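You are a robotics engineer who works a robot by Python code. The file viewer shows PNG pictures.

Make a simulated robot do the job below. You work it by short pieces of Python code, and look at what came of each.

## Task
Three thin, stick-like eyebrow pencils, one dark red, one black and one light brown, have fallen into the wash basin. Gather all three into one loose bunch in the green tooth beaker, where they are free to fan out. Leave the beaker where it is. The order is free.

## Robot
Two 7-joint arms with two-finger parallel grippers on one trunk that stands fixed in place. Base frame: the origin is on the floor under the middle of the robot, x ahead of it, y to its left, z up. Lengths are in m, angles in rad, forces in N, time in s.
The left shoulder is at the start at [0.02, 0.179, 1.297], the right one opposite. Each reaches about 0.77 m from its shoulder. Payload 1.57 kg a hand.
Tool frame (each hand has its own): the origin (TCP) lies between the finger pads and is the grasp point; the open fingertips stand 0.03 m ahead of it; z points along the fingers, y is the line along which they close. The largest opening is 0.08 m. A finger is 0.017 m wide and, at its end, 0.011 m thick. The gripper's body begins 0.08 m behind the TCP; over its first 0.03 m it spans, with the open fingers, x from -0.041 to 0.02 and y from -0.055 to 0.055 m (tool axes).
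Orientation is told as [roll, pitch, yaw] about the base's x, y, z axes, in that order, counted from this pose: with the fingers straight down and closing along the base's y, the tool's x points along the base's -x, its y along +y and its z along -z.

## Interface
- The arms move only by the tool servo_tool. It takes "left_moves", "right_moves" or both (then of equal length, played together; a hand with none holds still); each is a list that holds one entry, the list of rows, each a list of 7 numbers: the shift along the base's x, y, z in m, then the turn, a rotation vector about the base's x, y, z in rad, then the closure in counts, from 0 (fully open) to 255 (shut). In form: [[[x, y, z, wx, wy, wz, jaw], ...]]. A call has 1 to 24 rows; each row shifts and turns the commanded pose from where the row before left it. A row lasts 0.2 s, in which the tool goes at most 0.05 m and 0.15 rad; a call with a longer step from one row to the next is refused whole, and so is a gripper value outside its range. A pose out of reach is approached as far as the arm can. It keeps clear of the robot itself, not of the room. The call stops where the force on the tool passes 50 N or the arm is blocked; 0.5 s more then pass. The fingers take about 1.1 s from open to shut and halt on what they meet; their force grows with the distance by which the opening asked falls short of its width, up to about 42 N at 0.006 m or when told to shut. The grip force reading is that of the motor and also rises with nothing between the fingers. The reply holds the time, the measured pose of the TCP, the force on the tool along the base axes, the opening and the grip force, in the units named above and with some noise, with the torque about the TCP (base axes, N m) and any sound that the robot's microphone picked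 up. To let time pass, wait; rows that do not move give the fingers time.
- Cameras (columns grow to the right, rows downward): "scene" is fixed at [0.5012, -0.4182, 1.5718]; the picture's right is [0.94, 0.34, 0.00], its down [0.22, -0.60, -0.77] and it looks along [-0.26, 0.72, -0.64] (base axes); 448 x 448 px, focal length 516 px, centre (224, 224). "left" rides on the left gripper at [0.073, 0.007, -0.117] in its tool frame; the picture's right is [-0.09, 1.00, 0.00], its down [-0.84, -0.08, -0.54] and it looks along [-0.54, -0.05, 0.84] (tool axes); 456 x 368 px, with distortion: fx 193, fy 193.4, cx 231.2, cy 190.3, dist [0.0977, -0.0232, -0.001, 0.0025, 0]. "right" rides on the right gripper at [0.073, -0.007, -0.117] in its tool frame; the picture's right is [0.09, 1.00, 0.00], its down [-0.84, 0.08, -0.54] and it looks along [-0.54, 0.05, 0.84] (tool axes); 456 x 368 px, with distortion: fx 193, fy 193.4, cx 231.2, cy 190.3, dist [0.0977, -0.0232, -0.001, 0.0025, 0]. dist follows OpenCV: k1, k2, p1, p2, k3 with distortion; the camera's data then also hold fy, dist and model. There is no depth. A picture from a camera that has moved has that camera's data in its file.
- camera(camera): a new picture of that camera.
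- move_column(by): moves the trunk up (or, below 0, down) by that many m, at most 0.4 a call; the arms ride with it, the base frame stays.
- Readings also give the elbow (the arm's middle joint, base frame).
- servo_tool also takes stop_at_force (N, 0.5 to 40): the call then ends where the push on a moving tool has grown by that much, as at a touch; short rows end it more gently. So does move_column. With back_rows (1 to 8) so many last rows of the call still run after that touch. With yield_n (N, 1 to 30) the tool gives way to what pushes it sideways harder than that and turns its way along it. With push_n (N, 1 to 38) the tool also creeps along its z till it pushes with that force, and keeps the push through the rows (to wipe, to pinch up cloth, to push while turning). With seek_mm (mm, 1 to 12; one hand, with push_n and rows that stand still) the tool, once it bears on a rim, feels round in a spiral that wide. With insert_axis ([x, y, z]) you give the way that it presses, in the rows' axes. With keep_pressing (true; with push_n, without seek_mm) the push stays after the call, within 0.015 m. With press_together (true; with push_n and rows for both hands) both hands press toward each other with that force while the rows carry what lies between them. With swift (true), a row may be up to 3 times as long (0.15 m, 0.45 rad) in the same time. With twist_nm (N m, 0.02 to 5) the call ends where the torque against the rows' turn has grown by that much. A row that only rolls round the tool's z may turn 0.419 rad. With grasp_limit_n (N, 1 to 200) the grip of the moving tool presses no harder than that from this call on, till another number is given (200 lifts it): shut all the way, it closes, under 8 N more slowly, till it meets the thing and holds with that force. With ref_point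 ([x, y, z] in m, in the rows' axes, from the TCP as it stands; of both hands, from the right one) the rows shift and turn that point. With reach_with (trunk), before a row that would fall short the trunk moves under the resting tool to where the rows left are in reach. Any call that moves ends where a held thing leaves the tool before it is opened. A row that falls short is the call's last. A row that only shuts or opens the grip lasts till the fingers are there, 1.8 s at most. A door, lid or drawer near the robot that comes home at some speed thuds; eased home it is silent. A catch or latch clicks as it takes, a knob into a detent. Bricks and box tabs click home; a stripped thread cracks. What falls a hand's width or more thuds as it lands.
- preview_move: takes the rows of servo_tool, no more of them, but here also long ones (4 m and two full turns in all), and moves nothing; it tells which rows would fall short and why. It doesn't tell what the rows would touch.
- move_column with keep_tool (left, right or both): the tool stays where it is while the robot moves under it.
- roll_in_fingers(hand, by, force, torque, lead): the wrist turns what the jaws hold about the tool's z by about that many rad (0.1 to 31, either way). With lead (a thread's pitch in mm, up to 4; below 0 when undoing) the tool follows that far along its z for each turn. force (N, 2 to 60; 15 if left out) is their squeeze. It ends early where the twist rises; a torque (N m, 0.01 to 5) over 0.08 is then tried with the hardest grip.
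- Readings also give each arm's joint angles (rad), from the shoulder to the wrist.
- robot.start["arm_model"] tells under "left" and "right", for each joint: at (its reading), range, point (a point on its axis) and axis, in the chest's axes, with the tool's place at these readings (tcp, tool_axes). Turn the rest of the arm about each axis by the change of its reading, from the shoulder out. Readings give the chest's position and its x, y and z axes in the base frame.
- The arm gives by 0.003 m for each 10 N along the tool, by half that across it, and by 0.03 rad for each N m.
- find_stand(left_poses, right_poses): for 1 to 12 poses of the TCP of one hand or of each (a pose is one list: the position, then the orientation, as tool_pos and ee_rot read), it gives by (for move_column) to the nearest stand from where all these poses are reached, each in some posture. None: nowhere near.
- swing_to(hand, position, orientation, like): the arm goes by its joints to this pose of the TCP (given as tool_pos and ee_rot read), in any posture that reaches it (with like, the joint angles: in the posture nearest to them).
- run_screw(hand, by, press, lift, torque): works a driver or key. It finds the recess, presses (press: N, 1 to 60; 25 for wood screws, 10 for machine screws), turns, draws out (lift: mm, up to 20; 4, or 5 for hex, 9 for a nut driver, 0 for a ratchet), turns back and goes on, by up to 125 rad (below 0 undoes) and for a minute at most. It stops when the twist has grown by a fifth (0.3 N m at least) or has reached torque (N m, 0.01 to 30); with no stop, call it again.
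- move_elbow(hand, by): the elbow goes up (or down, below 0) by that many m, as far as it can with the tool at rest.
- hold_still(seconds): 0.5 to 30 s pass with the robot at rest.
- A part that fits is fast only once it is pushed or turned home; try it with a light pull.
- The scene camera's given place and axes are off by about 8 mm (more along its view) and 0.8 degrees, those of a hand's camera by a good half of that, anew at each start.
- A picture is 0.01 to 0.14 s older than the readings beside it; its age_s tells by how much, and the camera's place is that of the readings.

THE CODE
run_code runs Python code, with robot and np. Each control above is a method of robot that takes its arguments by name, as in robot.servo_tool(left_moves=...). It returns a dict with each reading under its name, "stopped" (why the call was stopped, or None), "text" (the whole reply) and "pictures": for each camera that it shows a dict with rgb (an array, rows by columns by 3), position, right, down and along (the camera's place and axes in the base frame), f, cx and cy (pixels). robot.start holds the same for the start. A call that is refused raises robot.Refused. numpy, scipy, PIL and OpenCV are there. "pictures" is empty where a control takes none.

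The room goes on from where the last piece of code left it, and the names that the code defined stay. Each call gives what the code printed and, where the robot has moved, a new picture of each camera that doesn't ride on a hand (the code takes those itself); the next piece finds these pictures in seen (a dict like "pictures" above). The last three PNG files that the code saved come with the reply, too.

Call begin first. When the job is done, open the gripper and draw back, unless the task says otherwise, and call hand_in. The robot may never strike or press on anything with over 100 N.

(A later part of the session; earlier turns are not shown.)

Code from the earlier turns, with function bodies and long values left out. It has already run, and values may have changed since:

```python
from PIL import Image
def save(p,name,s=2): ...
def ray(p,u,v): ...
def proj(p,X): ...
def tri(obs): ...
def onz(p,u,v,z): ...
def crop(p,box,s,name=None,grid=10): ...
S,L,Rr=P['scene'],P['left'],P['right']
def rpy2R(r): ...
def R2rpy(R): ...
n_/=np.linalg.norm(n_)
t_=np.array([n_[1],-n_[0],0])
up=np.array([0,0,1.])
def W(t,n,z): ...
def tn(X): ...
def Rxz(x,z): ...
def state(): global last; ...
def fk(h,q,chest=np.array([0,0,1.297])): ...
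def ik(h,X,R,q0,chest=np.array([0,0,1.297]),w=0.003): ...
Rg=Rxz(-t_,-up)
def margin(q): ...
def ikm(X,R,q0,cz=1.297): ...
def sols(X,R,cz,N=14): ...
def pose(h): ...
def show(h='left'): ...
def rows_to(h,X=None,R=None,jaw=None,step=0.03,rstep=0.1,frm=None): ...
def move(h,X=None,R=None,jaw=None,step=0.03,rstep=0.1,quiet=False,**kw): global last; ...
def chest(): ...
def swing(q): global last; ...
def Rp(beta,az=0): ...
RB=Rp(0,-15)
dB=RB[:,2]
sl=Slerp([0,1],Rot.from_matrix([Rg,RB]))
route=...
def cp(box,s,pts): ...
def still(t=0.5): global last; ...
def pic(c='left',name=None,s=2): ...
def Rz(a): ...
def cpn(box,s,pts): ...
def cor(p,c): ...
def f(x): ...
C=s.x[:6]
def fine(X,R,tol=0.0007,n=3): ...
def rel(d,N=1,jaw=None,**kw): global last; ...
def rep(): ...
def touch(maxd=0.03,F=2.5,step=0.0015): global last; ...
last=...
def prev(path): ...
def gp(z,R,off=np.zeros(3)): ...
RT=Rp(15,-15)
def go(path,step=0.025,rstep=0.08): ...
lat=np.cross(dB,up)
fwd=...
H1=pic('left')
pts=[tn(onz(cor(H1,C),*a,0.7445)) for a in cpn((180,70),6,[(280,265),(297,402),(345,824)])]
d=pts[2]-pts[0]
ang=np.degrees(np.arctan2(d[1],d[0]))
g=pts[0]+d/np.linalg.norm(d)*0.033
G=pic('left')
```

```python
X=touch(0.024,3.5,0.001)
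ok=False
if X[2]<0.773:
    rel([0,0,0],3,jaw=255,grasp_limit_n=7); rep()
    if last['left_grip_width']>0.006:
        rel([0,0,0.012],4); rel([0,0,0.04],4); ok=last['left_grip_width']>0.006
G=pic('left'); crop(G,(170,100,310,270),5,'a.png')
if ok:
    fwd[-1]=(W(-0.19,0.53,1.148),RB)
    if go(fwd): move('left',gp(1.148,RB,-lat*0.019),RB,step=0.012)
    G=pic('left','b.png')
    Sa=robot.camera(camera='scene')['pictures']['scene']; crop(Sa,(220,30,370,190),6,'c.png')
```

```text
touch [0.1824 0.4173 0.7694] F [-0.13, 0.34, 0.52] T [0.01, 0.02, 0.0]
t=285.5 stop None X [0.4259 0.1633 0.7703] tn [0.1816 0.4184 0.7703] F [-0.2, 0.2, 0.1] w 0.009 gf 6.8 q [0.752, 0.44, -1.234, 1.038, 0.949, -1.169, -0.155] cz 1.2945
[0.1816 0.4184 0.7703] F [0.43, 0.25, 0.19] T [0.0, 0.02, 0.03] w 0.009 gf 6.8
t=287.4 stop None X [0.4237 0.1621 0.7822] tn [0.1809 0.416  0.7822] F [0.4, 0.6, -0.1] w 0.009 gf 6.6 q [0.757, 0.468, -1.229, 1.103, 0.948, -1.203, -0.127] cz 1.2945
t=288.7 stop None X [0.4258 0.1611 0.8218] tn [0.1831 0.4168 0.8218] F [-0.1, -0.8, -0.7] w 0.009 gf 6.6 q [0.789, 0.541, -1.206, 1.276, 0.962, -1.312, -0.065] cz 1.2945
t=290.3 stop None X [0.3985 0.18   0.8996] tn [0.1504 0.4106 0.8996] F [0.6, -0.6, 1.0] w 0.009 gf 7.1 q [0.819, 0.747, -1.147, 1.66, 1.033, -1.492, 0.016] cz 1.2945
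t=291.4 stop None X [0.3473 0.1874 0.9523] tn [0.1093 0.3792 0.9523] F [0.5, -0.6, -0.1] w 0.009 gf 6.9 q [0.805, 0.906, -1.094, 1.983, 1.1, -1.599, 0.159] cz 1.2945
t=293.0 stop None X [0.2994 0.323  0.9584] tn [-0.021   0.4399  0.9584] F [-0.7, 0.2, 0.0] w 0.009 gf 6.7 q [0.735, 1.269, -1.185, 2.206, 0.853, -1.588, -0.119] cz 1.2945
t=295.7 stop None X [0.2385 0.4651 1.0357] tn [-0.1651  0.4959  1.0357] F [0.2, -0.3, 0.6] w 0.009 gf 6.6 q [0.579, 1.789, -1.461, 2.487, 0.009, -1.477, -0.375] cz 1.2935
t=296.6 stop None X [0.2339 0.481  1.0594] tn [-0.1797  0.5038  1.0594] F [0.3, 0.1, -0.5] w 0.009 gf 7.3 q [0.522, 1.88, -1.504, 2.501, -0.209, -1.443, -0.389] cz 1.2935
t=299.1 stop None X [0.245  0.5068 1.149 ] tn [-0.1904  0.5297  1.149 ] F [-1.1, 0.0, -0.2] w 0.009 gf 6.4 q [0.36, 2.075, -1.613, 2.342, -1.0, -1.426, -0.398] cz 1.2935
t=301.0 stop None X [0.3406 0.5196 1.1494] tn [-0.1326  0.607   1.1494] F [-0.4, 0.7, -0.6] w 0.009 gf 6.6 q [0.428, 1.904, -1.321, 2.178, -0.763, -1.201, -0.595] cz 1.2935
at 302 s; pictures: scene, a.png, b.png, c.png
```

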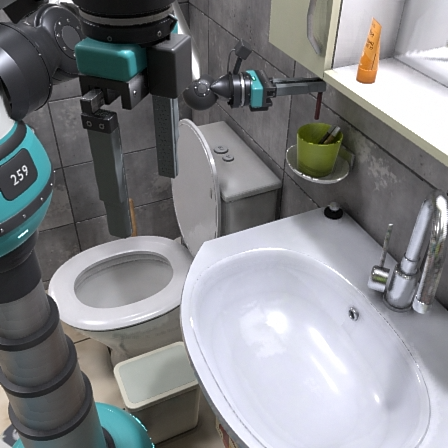

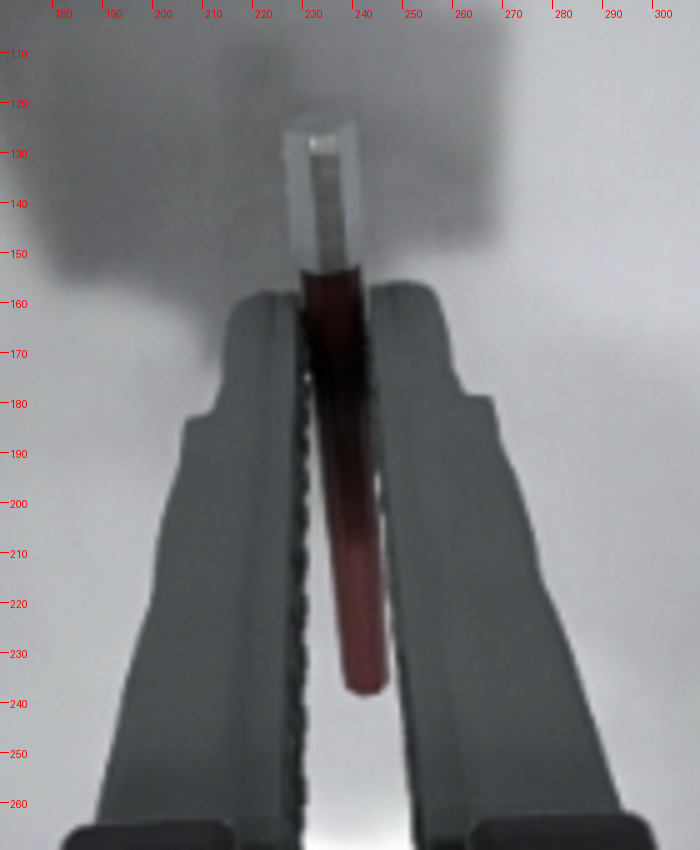

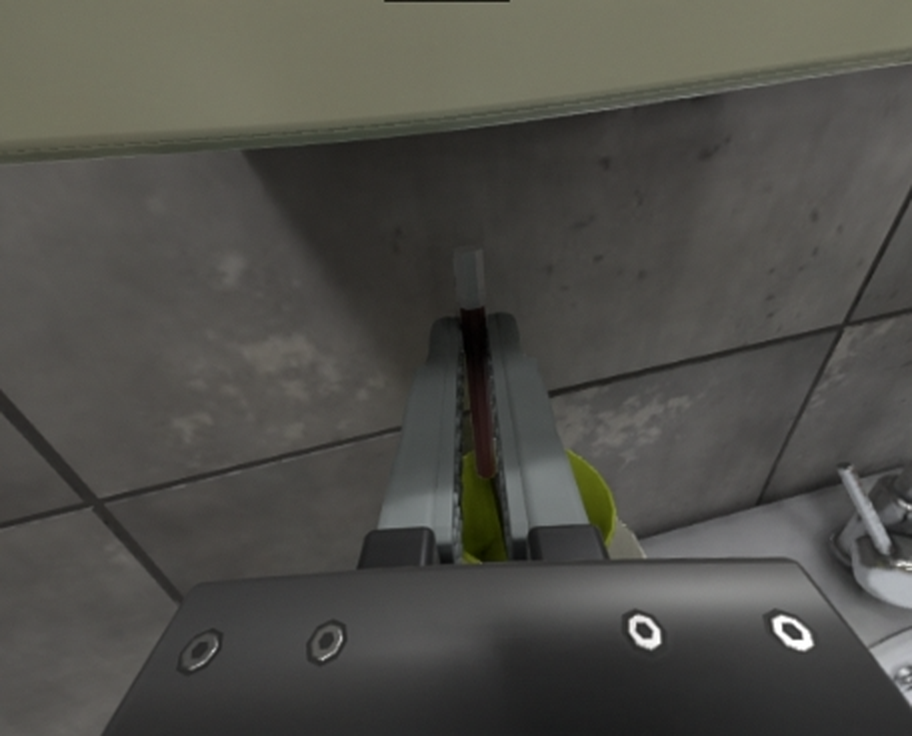

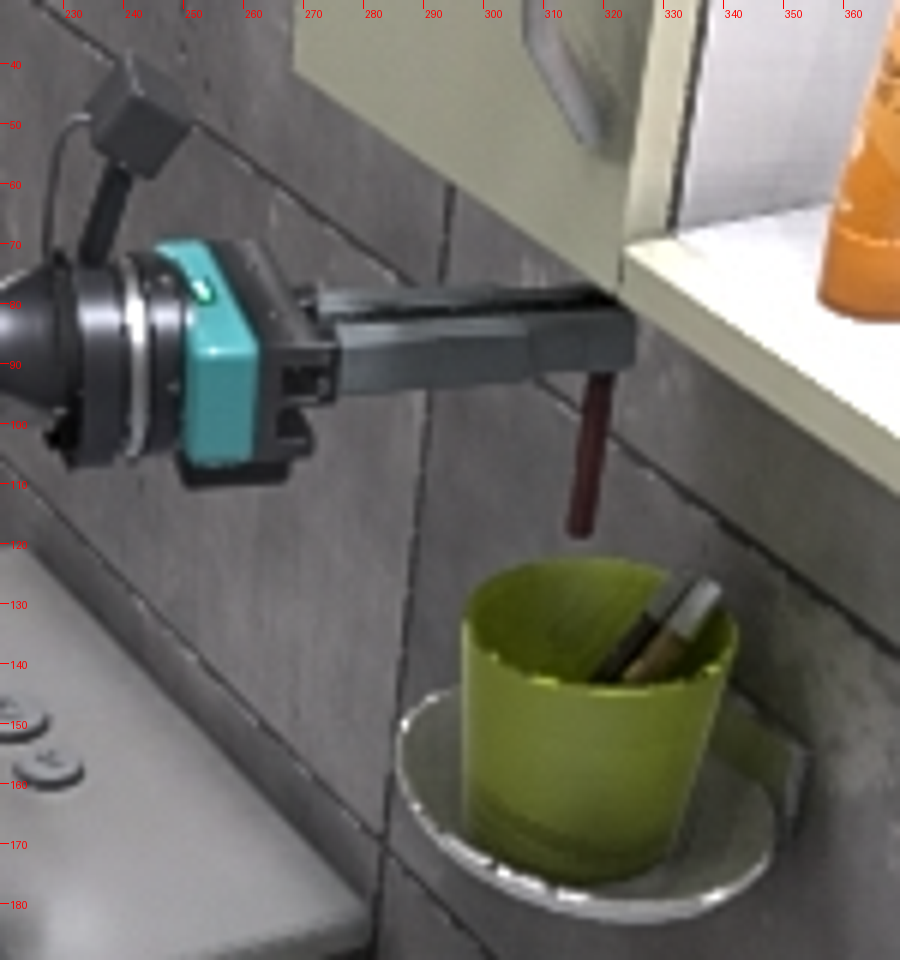

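```python
o=-lat*0.019
move('left',gp(1.10,RB,o),RB,step=0.008,stop_at_force=4)
move('left',gp(1.088,RT,dB*0.008+o),RT,step=0.008,rstep=0.04)
move('left',gp(1.069,RT,dB*0.009+o),RT,step=0.003,stop_at_force=3.5)
G=pic('left'); crop(G,(160,100,340,280),5,'a.png'); rep()
Sa=robot.camera(camera='scene')['pictures']['scene']; crop(Sa,(260,90,370,190),8,'c.png')
```

```text
t=303.9 stop None X [0.3397 0.5159 1.0973] tn [-0.1306  0.6037  1.0973] F [0.0, -0.3, -0.9] w 0.009 gf 6.3 q [0.384, 1.752, -1.375, 2.065, -0.843, -1.278, -0.579] cz 1.2935
t=305.7 stop None X [0.3481 0.5252 1.0952] tn [-0.1313  0.6162  1.0952] F [-0.6, 0.1, -0.7] w 0.009 gf 6.4 q [0.4, 1.89, -1.258, 2.126, -0.557, -0.941, -0.681] cz 1.2935
t=307.6 stop None X [0.3474 0.5241 1.0768] tn [-0.131   0.615   1.0768] F [0.2, -0.2, 0.0] w 0.009 gf 6.1 q [0.384, 1.833, -1.279, 2.091, -0.592, -0.976, -0.679] cz 1.2935
[-0.1305  0.6155  1.0749] F [0.22, -0.11, -0.24] T [0.0, 0.01, -0.01] w 0.009 gf 7.0
at 309 s; pictures: scene, a.png, c.png
```

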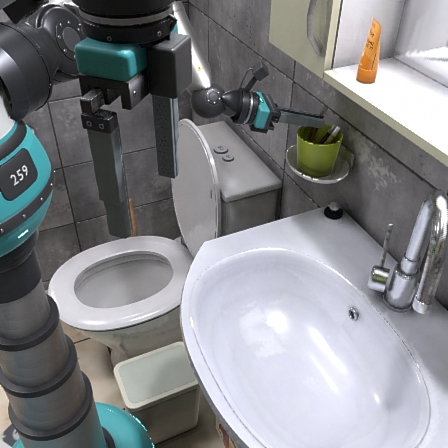

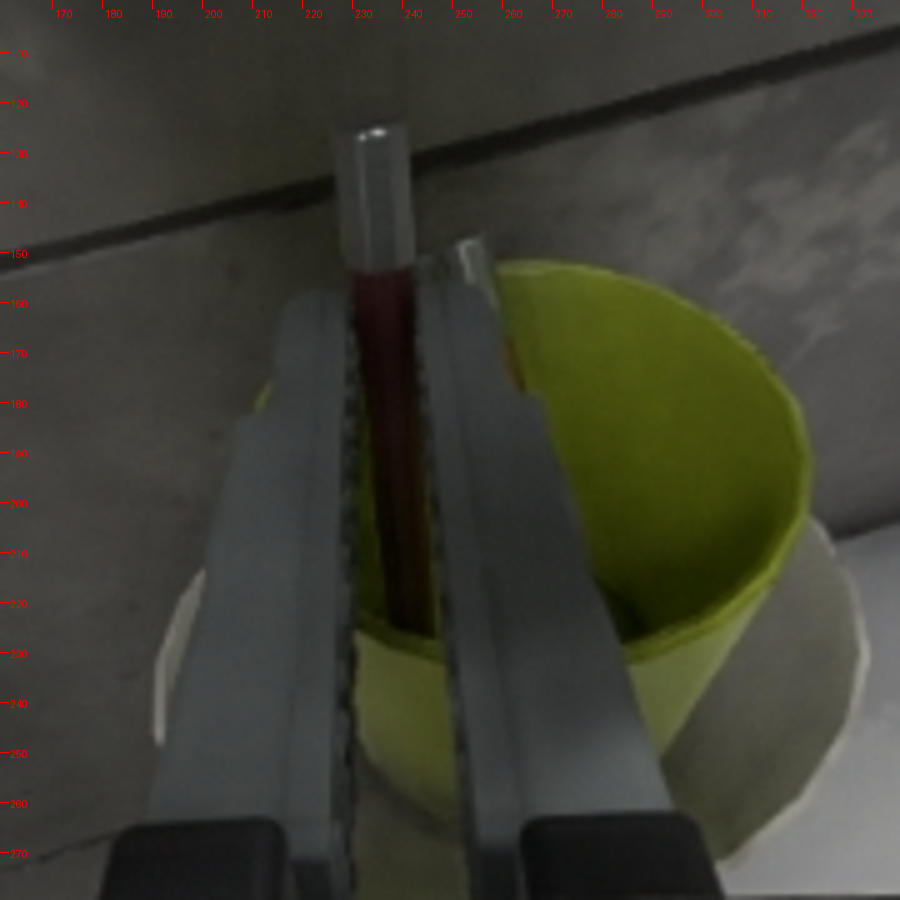

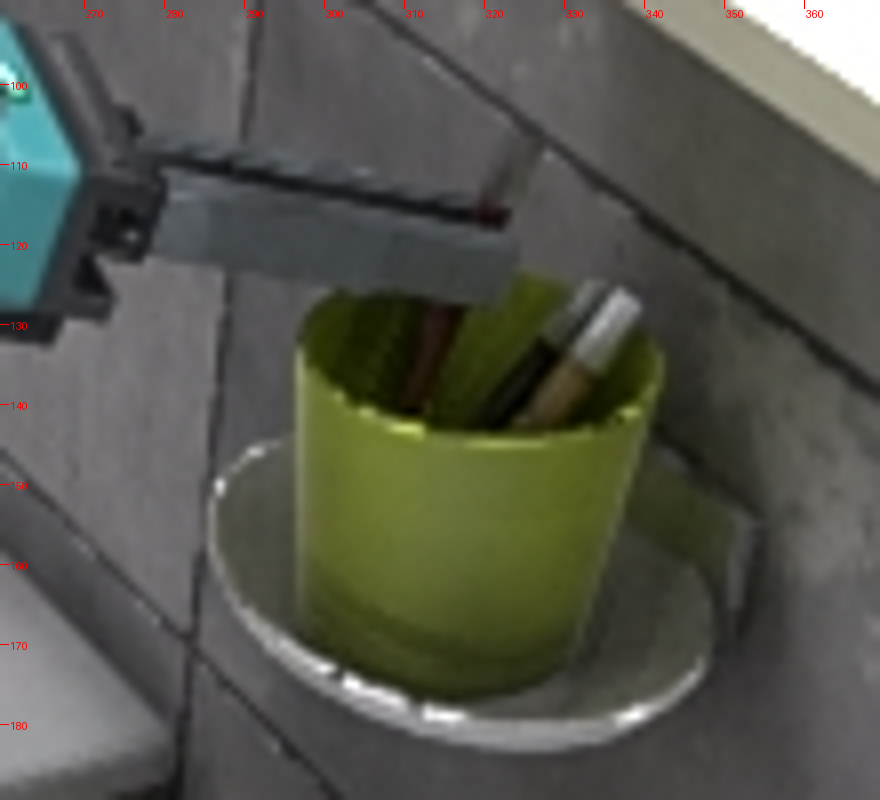

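```python
rel([0,0,-0.003],2,stop_at_force=3.5)
rel([0,0,0],4,jaw=196); still(1.0)
move('left',pose('left')[0]-RT[:,2]*0.03+up*0.022+lat*0.012,step=0.01)
rel([0,0,0],1,jaw=0)
G=pic('left'); crop(G,(165,110,325,270),6,'a.png')
move('left',gp(1.125,RB)+dB*0.005,RB,step=0.01,rstep=0.05)
G=pic('left'); crop(G,(165,150,325,310),6,'b.png')
```

```text
t=309.4 stop None X [0.3476 0.5234 1.072 ] tn [-0.1304  0.6146  1.072 ] F [0.1, 0.4, -0.3] w 0.009 gf 6.4 q [0.382, 1.82, -1.281, 2.084, -0.595, -0.979, -0.679] cz 1.2935
t=310.5 stop None X [0.3476 0.5234 1.072 ] tn [-0.1304  0.6146  1.072 ] F [0.7, -0.2, -0.5] w 0.0183 gf 0.0 q [0.382, 1.82, -1.281, 2.084, -0.595, -0.979, -0.679] cz 1.2935
t=313.0 stop None X [0.3292 0.4996 1.1022] tn [-0.1263  0.5848  1.1022] F [-0.6, -0.6, 0.6] w 0.0183 gf 0.0 q [0.431, 1.927, -1.325, 2.257, -0.56, -1.038, -0.717] cz 1.2969
t=314.1 stop None X [0.329  0.4993 1.1022] tn [-0.1262  0.5845  1.1022] F [-0.1, -0.3, 0.2] w 0.0796 gf 0.0 q [0.429, 1.927, -1.325, 2.257, -0.562, -1.037, -0.717] cz 1.2969
t=316.2 stop None X [0.3514 0.5021 1.125 ] tn [-0.1125  0.6024  1.125 ] F [0.6, -0.4, -0.6] w 0.0796 gf 0.0 q [0.45, 1.787, -1.346, 2.15, -0.764, -1.253, -0.672] cz 1.2969
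at 317 s; pictures: scene, a.png, b.png
```

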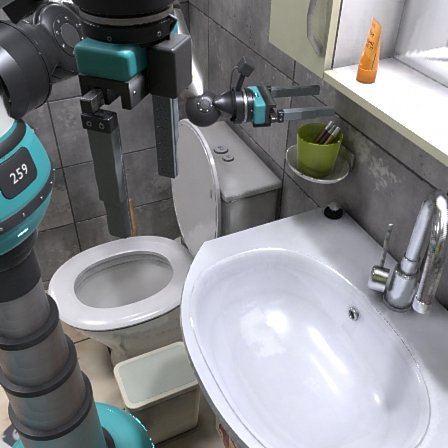

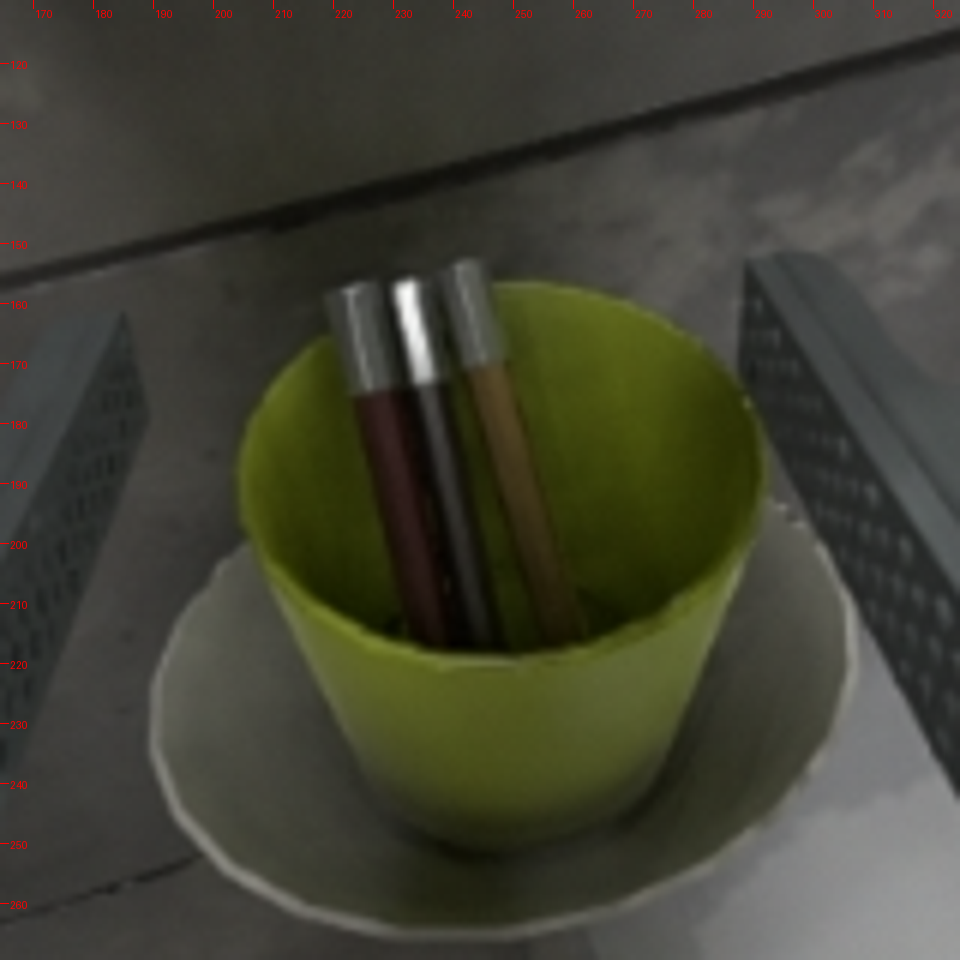

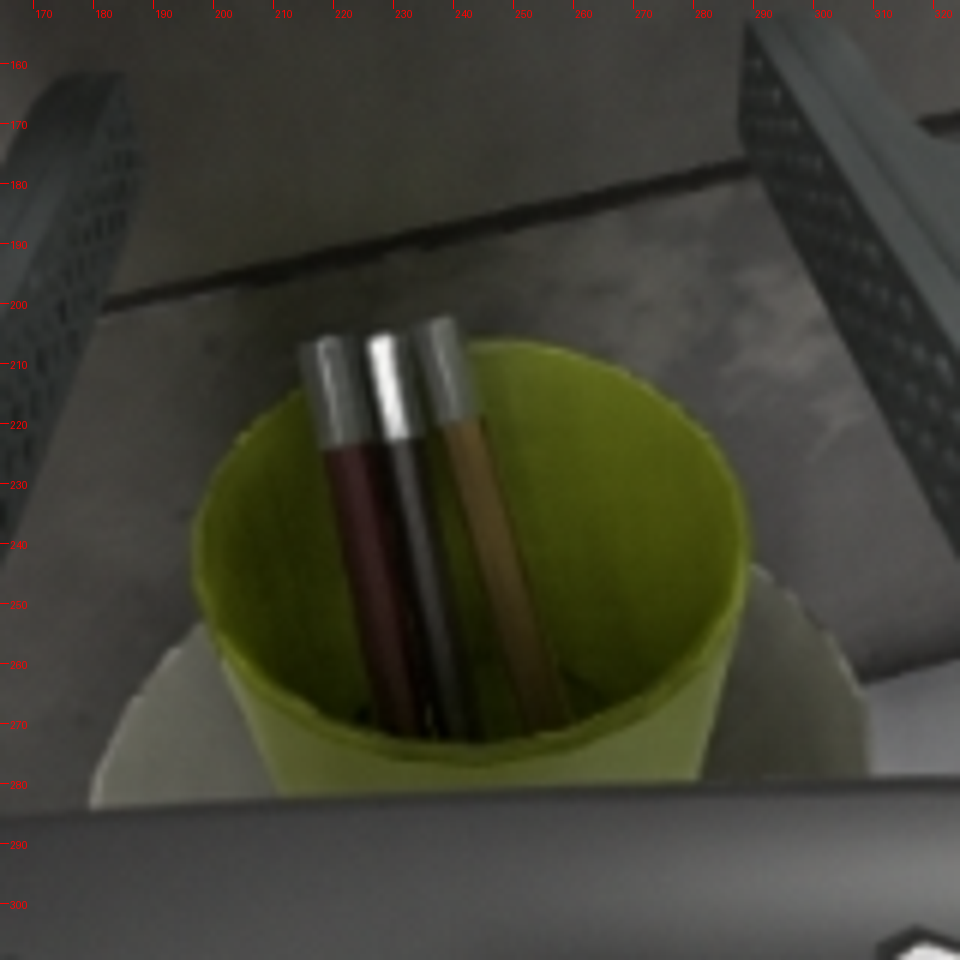

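```python
go([(W(-0.19,0.53,1.148),RB),(W(-0.18,0.505,1.06),sl(0.66).as_matrix()),route[2],route[1],(W(0.08,0.38,1.0),Rg)])
still(3.0)
Sa=robot.camera(camera='scene')['pictures']['scene']
a=crop(S,(275,100,365,190),6);b=crop(Sa,(275,100,365,190),6)
im=Image.new('RGB',(1080,540));im.paste(a,(0,0));im.paste(b,(540,0));im.save('a.png');save(Sa,'b.png');show()
```

```text
t=318.1 stop None X [0.2455 0.5073 1.1488] tn [-0.1904  0.5305  1.1488] F [0.0, -0.7, -0.2] w 0.0796 gf 0.0 q [0.346, 2.059, -1.613, 2.332, -1.009, -1.445, -0.398] cz 1.2968
t=320.6 stop None X [0.2352 0.4823 1.0586] tn [-0.1797  0.5056  1.0586] F [0.1, 1.4, 0.0] w 0.0796 gf 0.0 q [0.49, 1.873, -1.485, 2.485, -0.215, -1.438, -0.374] cz 1.2969
t=321.6 stop None X [0.238  0.4648 1.0352] tn [-0.1653  0.4953  1.0352] F [0.2, -0.1, 0.0] w 0.0796 gf 0.2 q [0.534, 1.785, -1.435, 2.484, -0.007, -1.477, -0.36] cz 1.2969
t=324.2 stop None X [0.3016 0.3197 0.9606] tn [-0.0171  0.4392  0.9606] F [-0.8, -0.2, 0.4] w 0.0796 gf 0.0 q [0.717, 1.253, -1.157, 2.204, 0.852, -1.611, -0.124] cz 1.2969
t=325.9 stop None X [0.3273 0.2104 0.9992] tn [0.0789 0.381  0.9992] F [-0.1, 0.2, -0.3] w 0.0796 gf 0.0 q [0.853, 1.049, -1.038, 2.131, 1.23, -1.651, 0.185] cz 1.295
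t=328.9 stop None X [0.3272 0.2106 0.9987] tn [0.0787 0.3811 0.9987] F [-0.8, -0.1, 0.3] w 0.0796 gf 0.1 q [0.853, 1.049, -1.038, 2.131, 1.23, -1.649, 0.182] cz 1.295
at 329 s; pictures: scene, a.png, b.png
```

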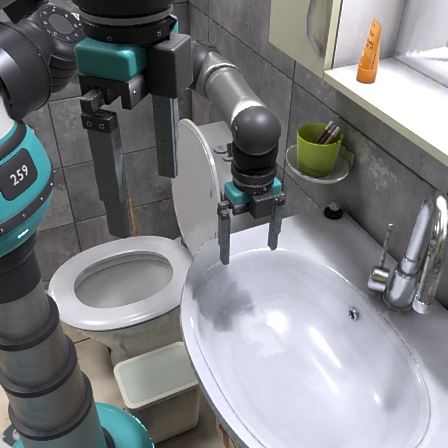

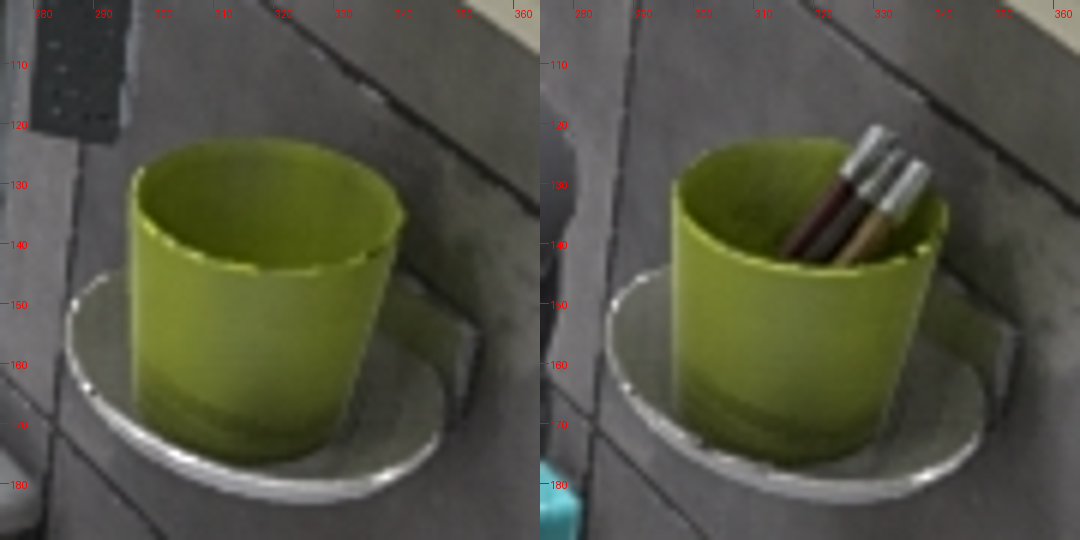

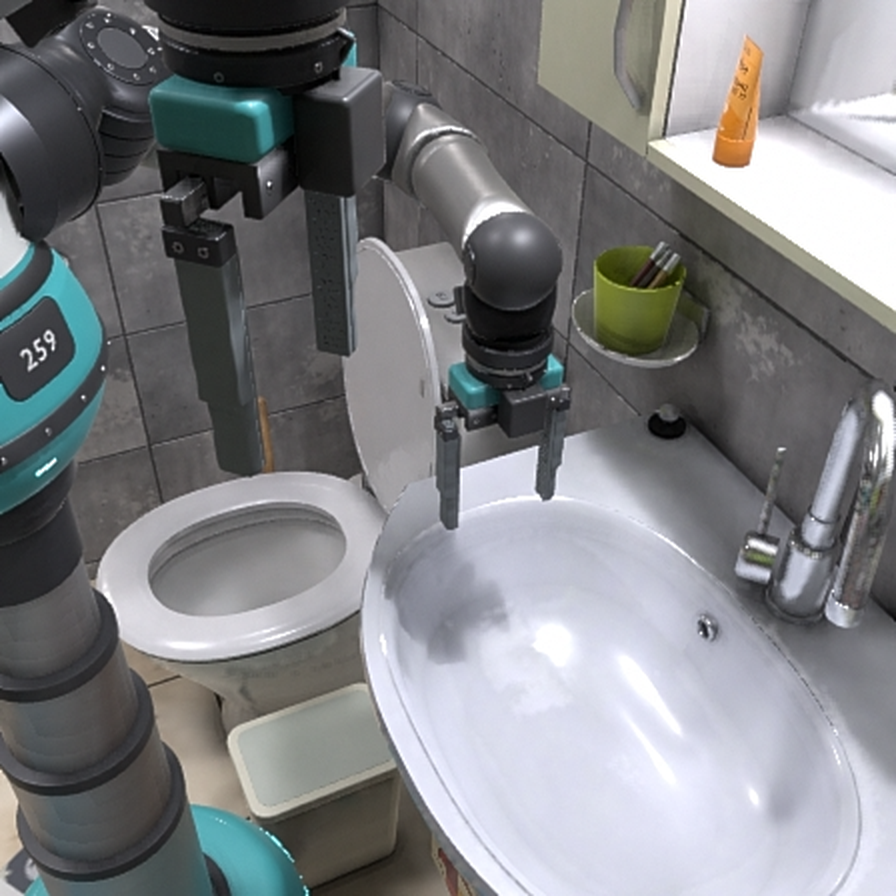

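Request:
hand_in()

```text
Handed in.
```

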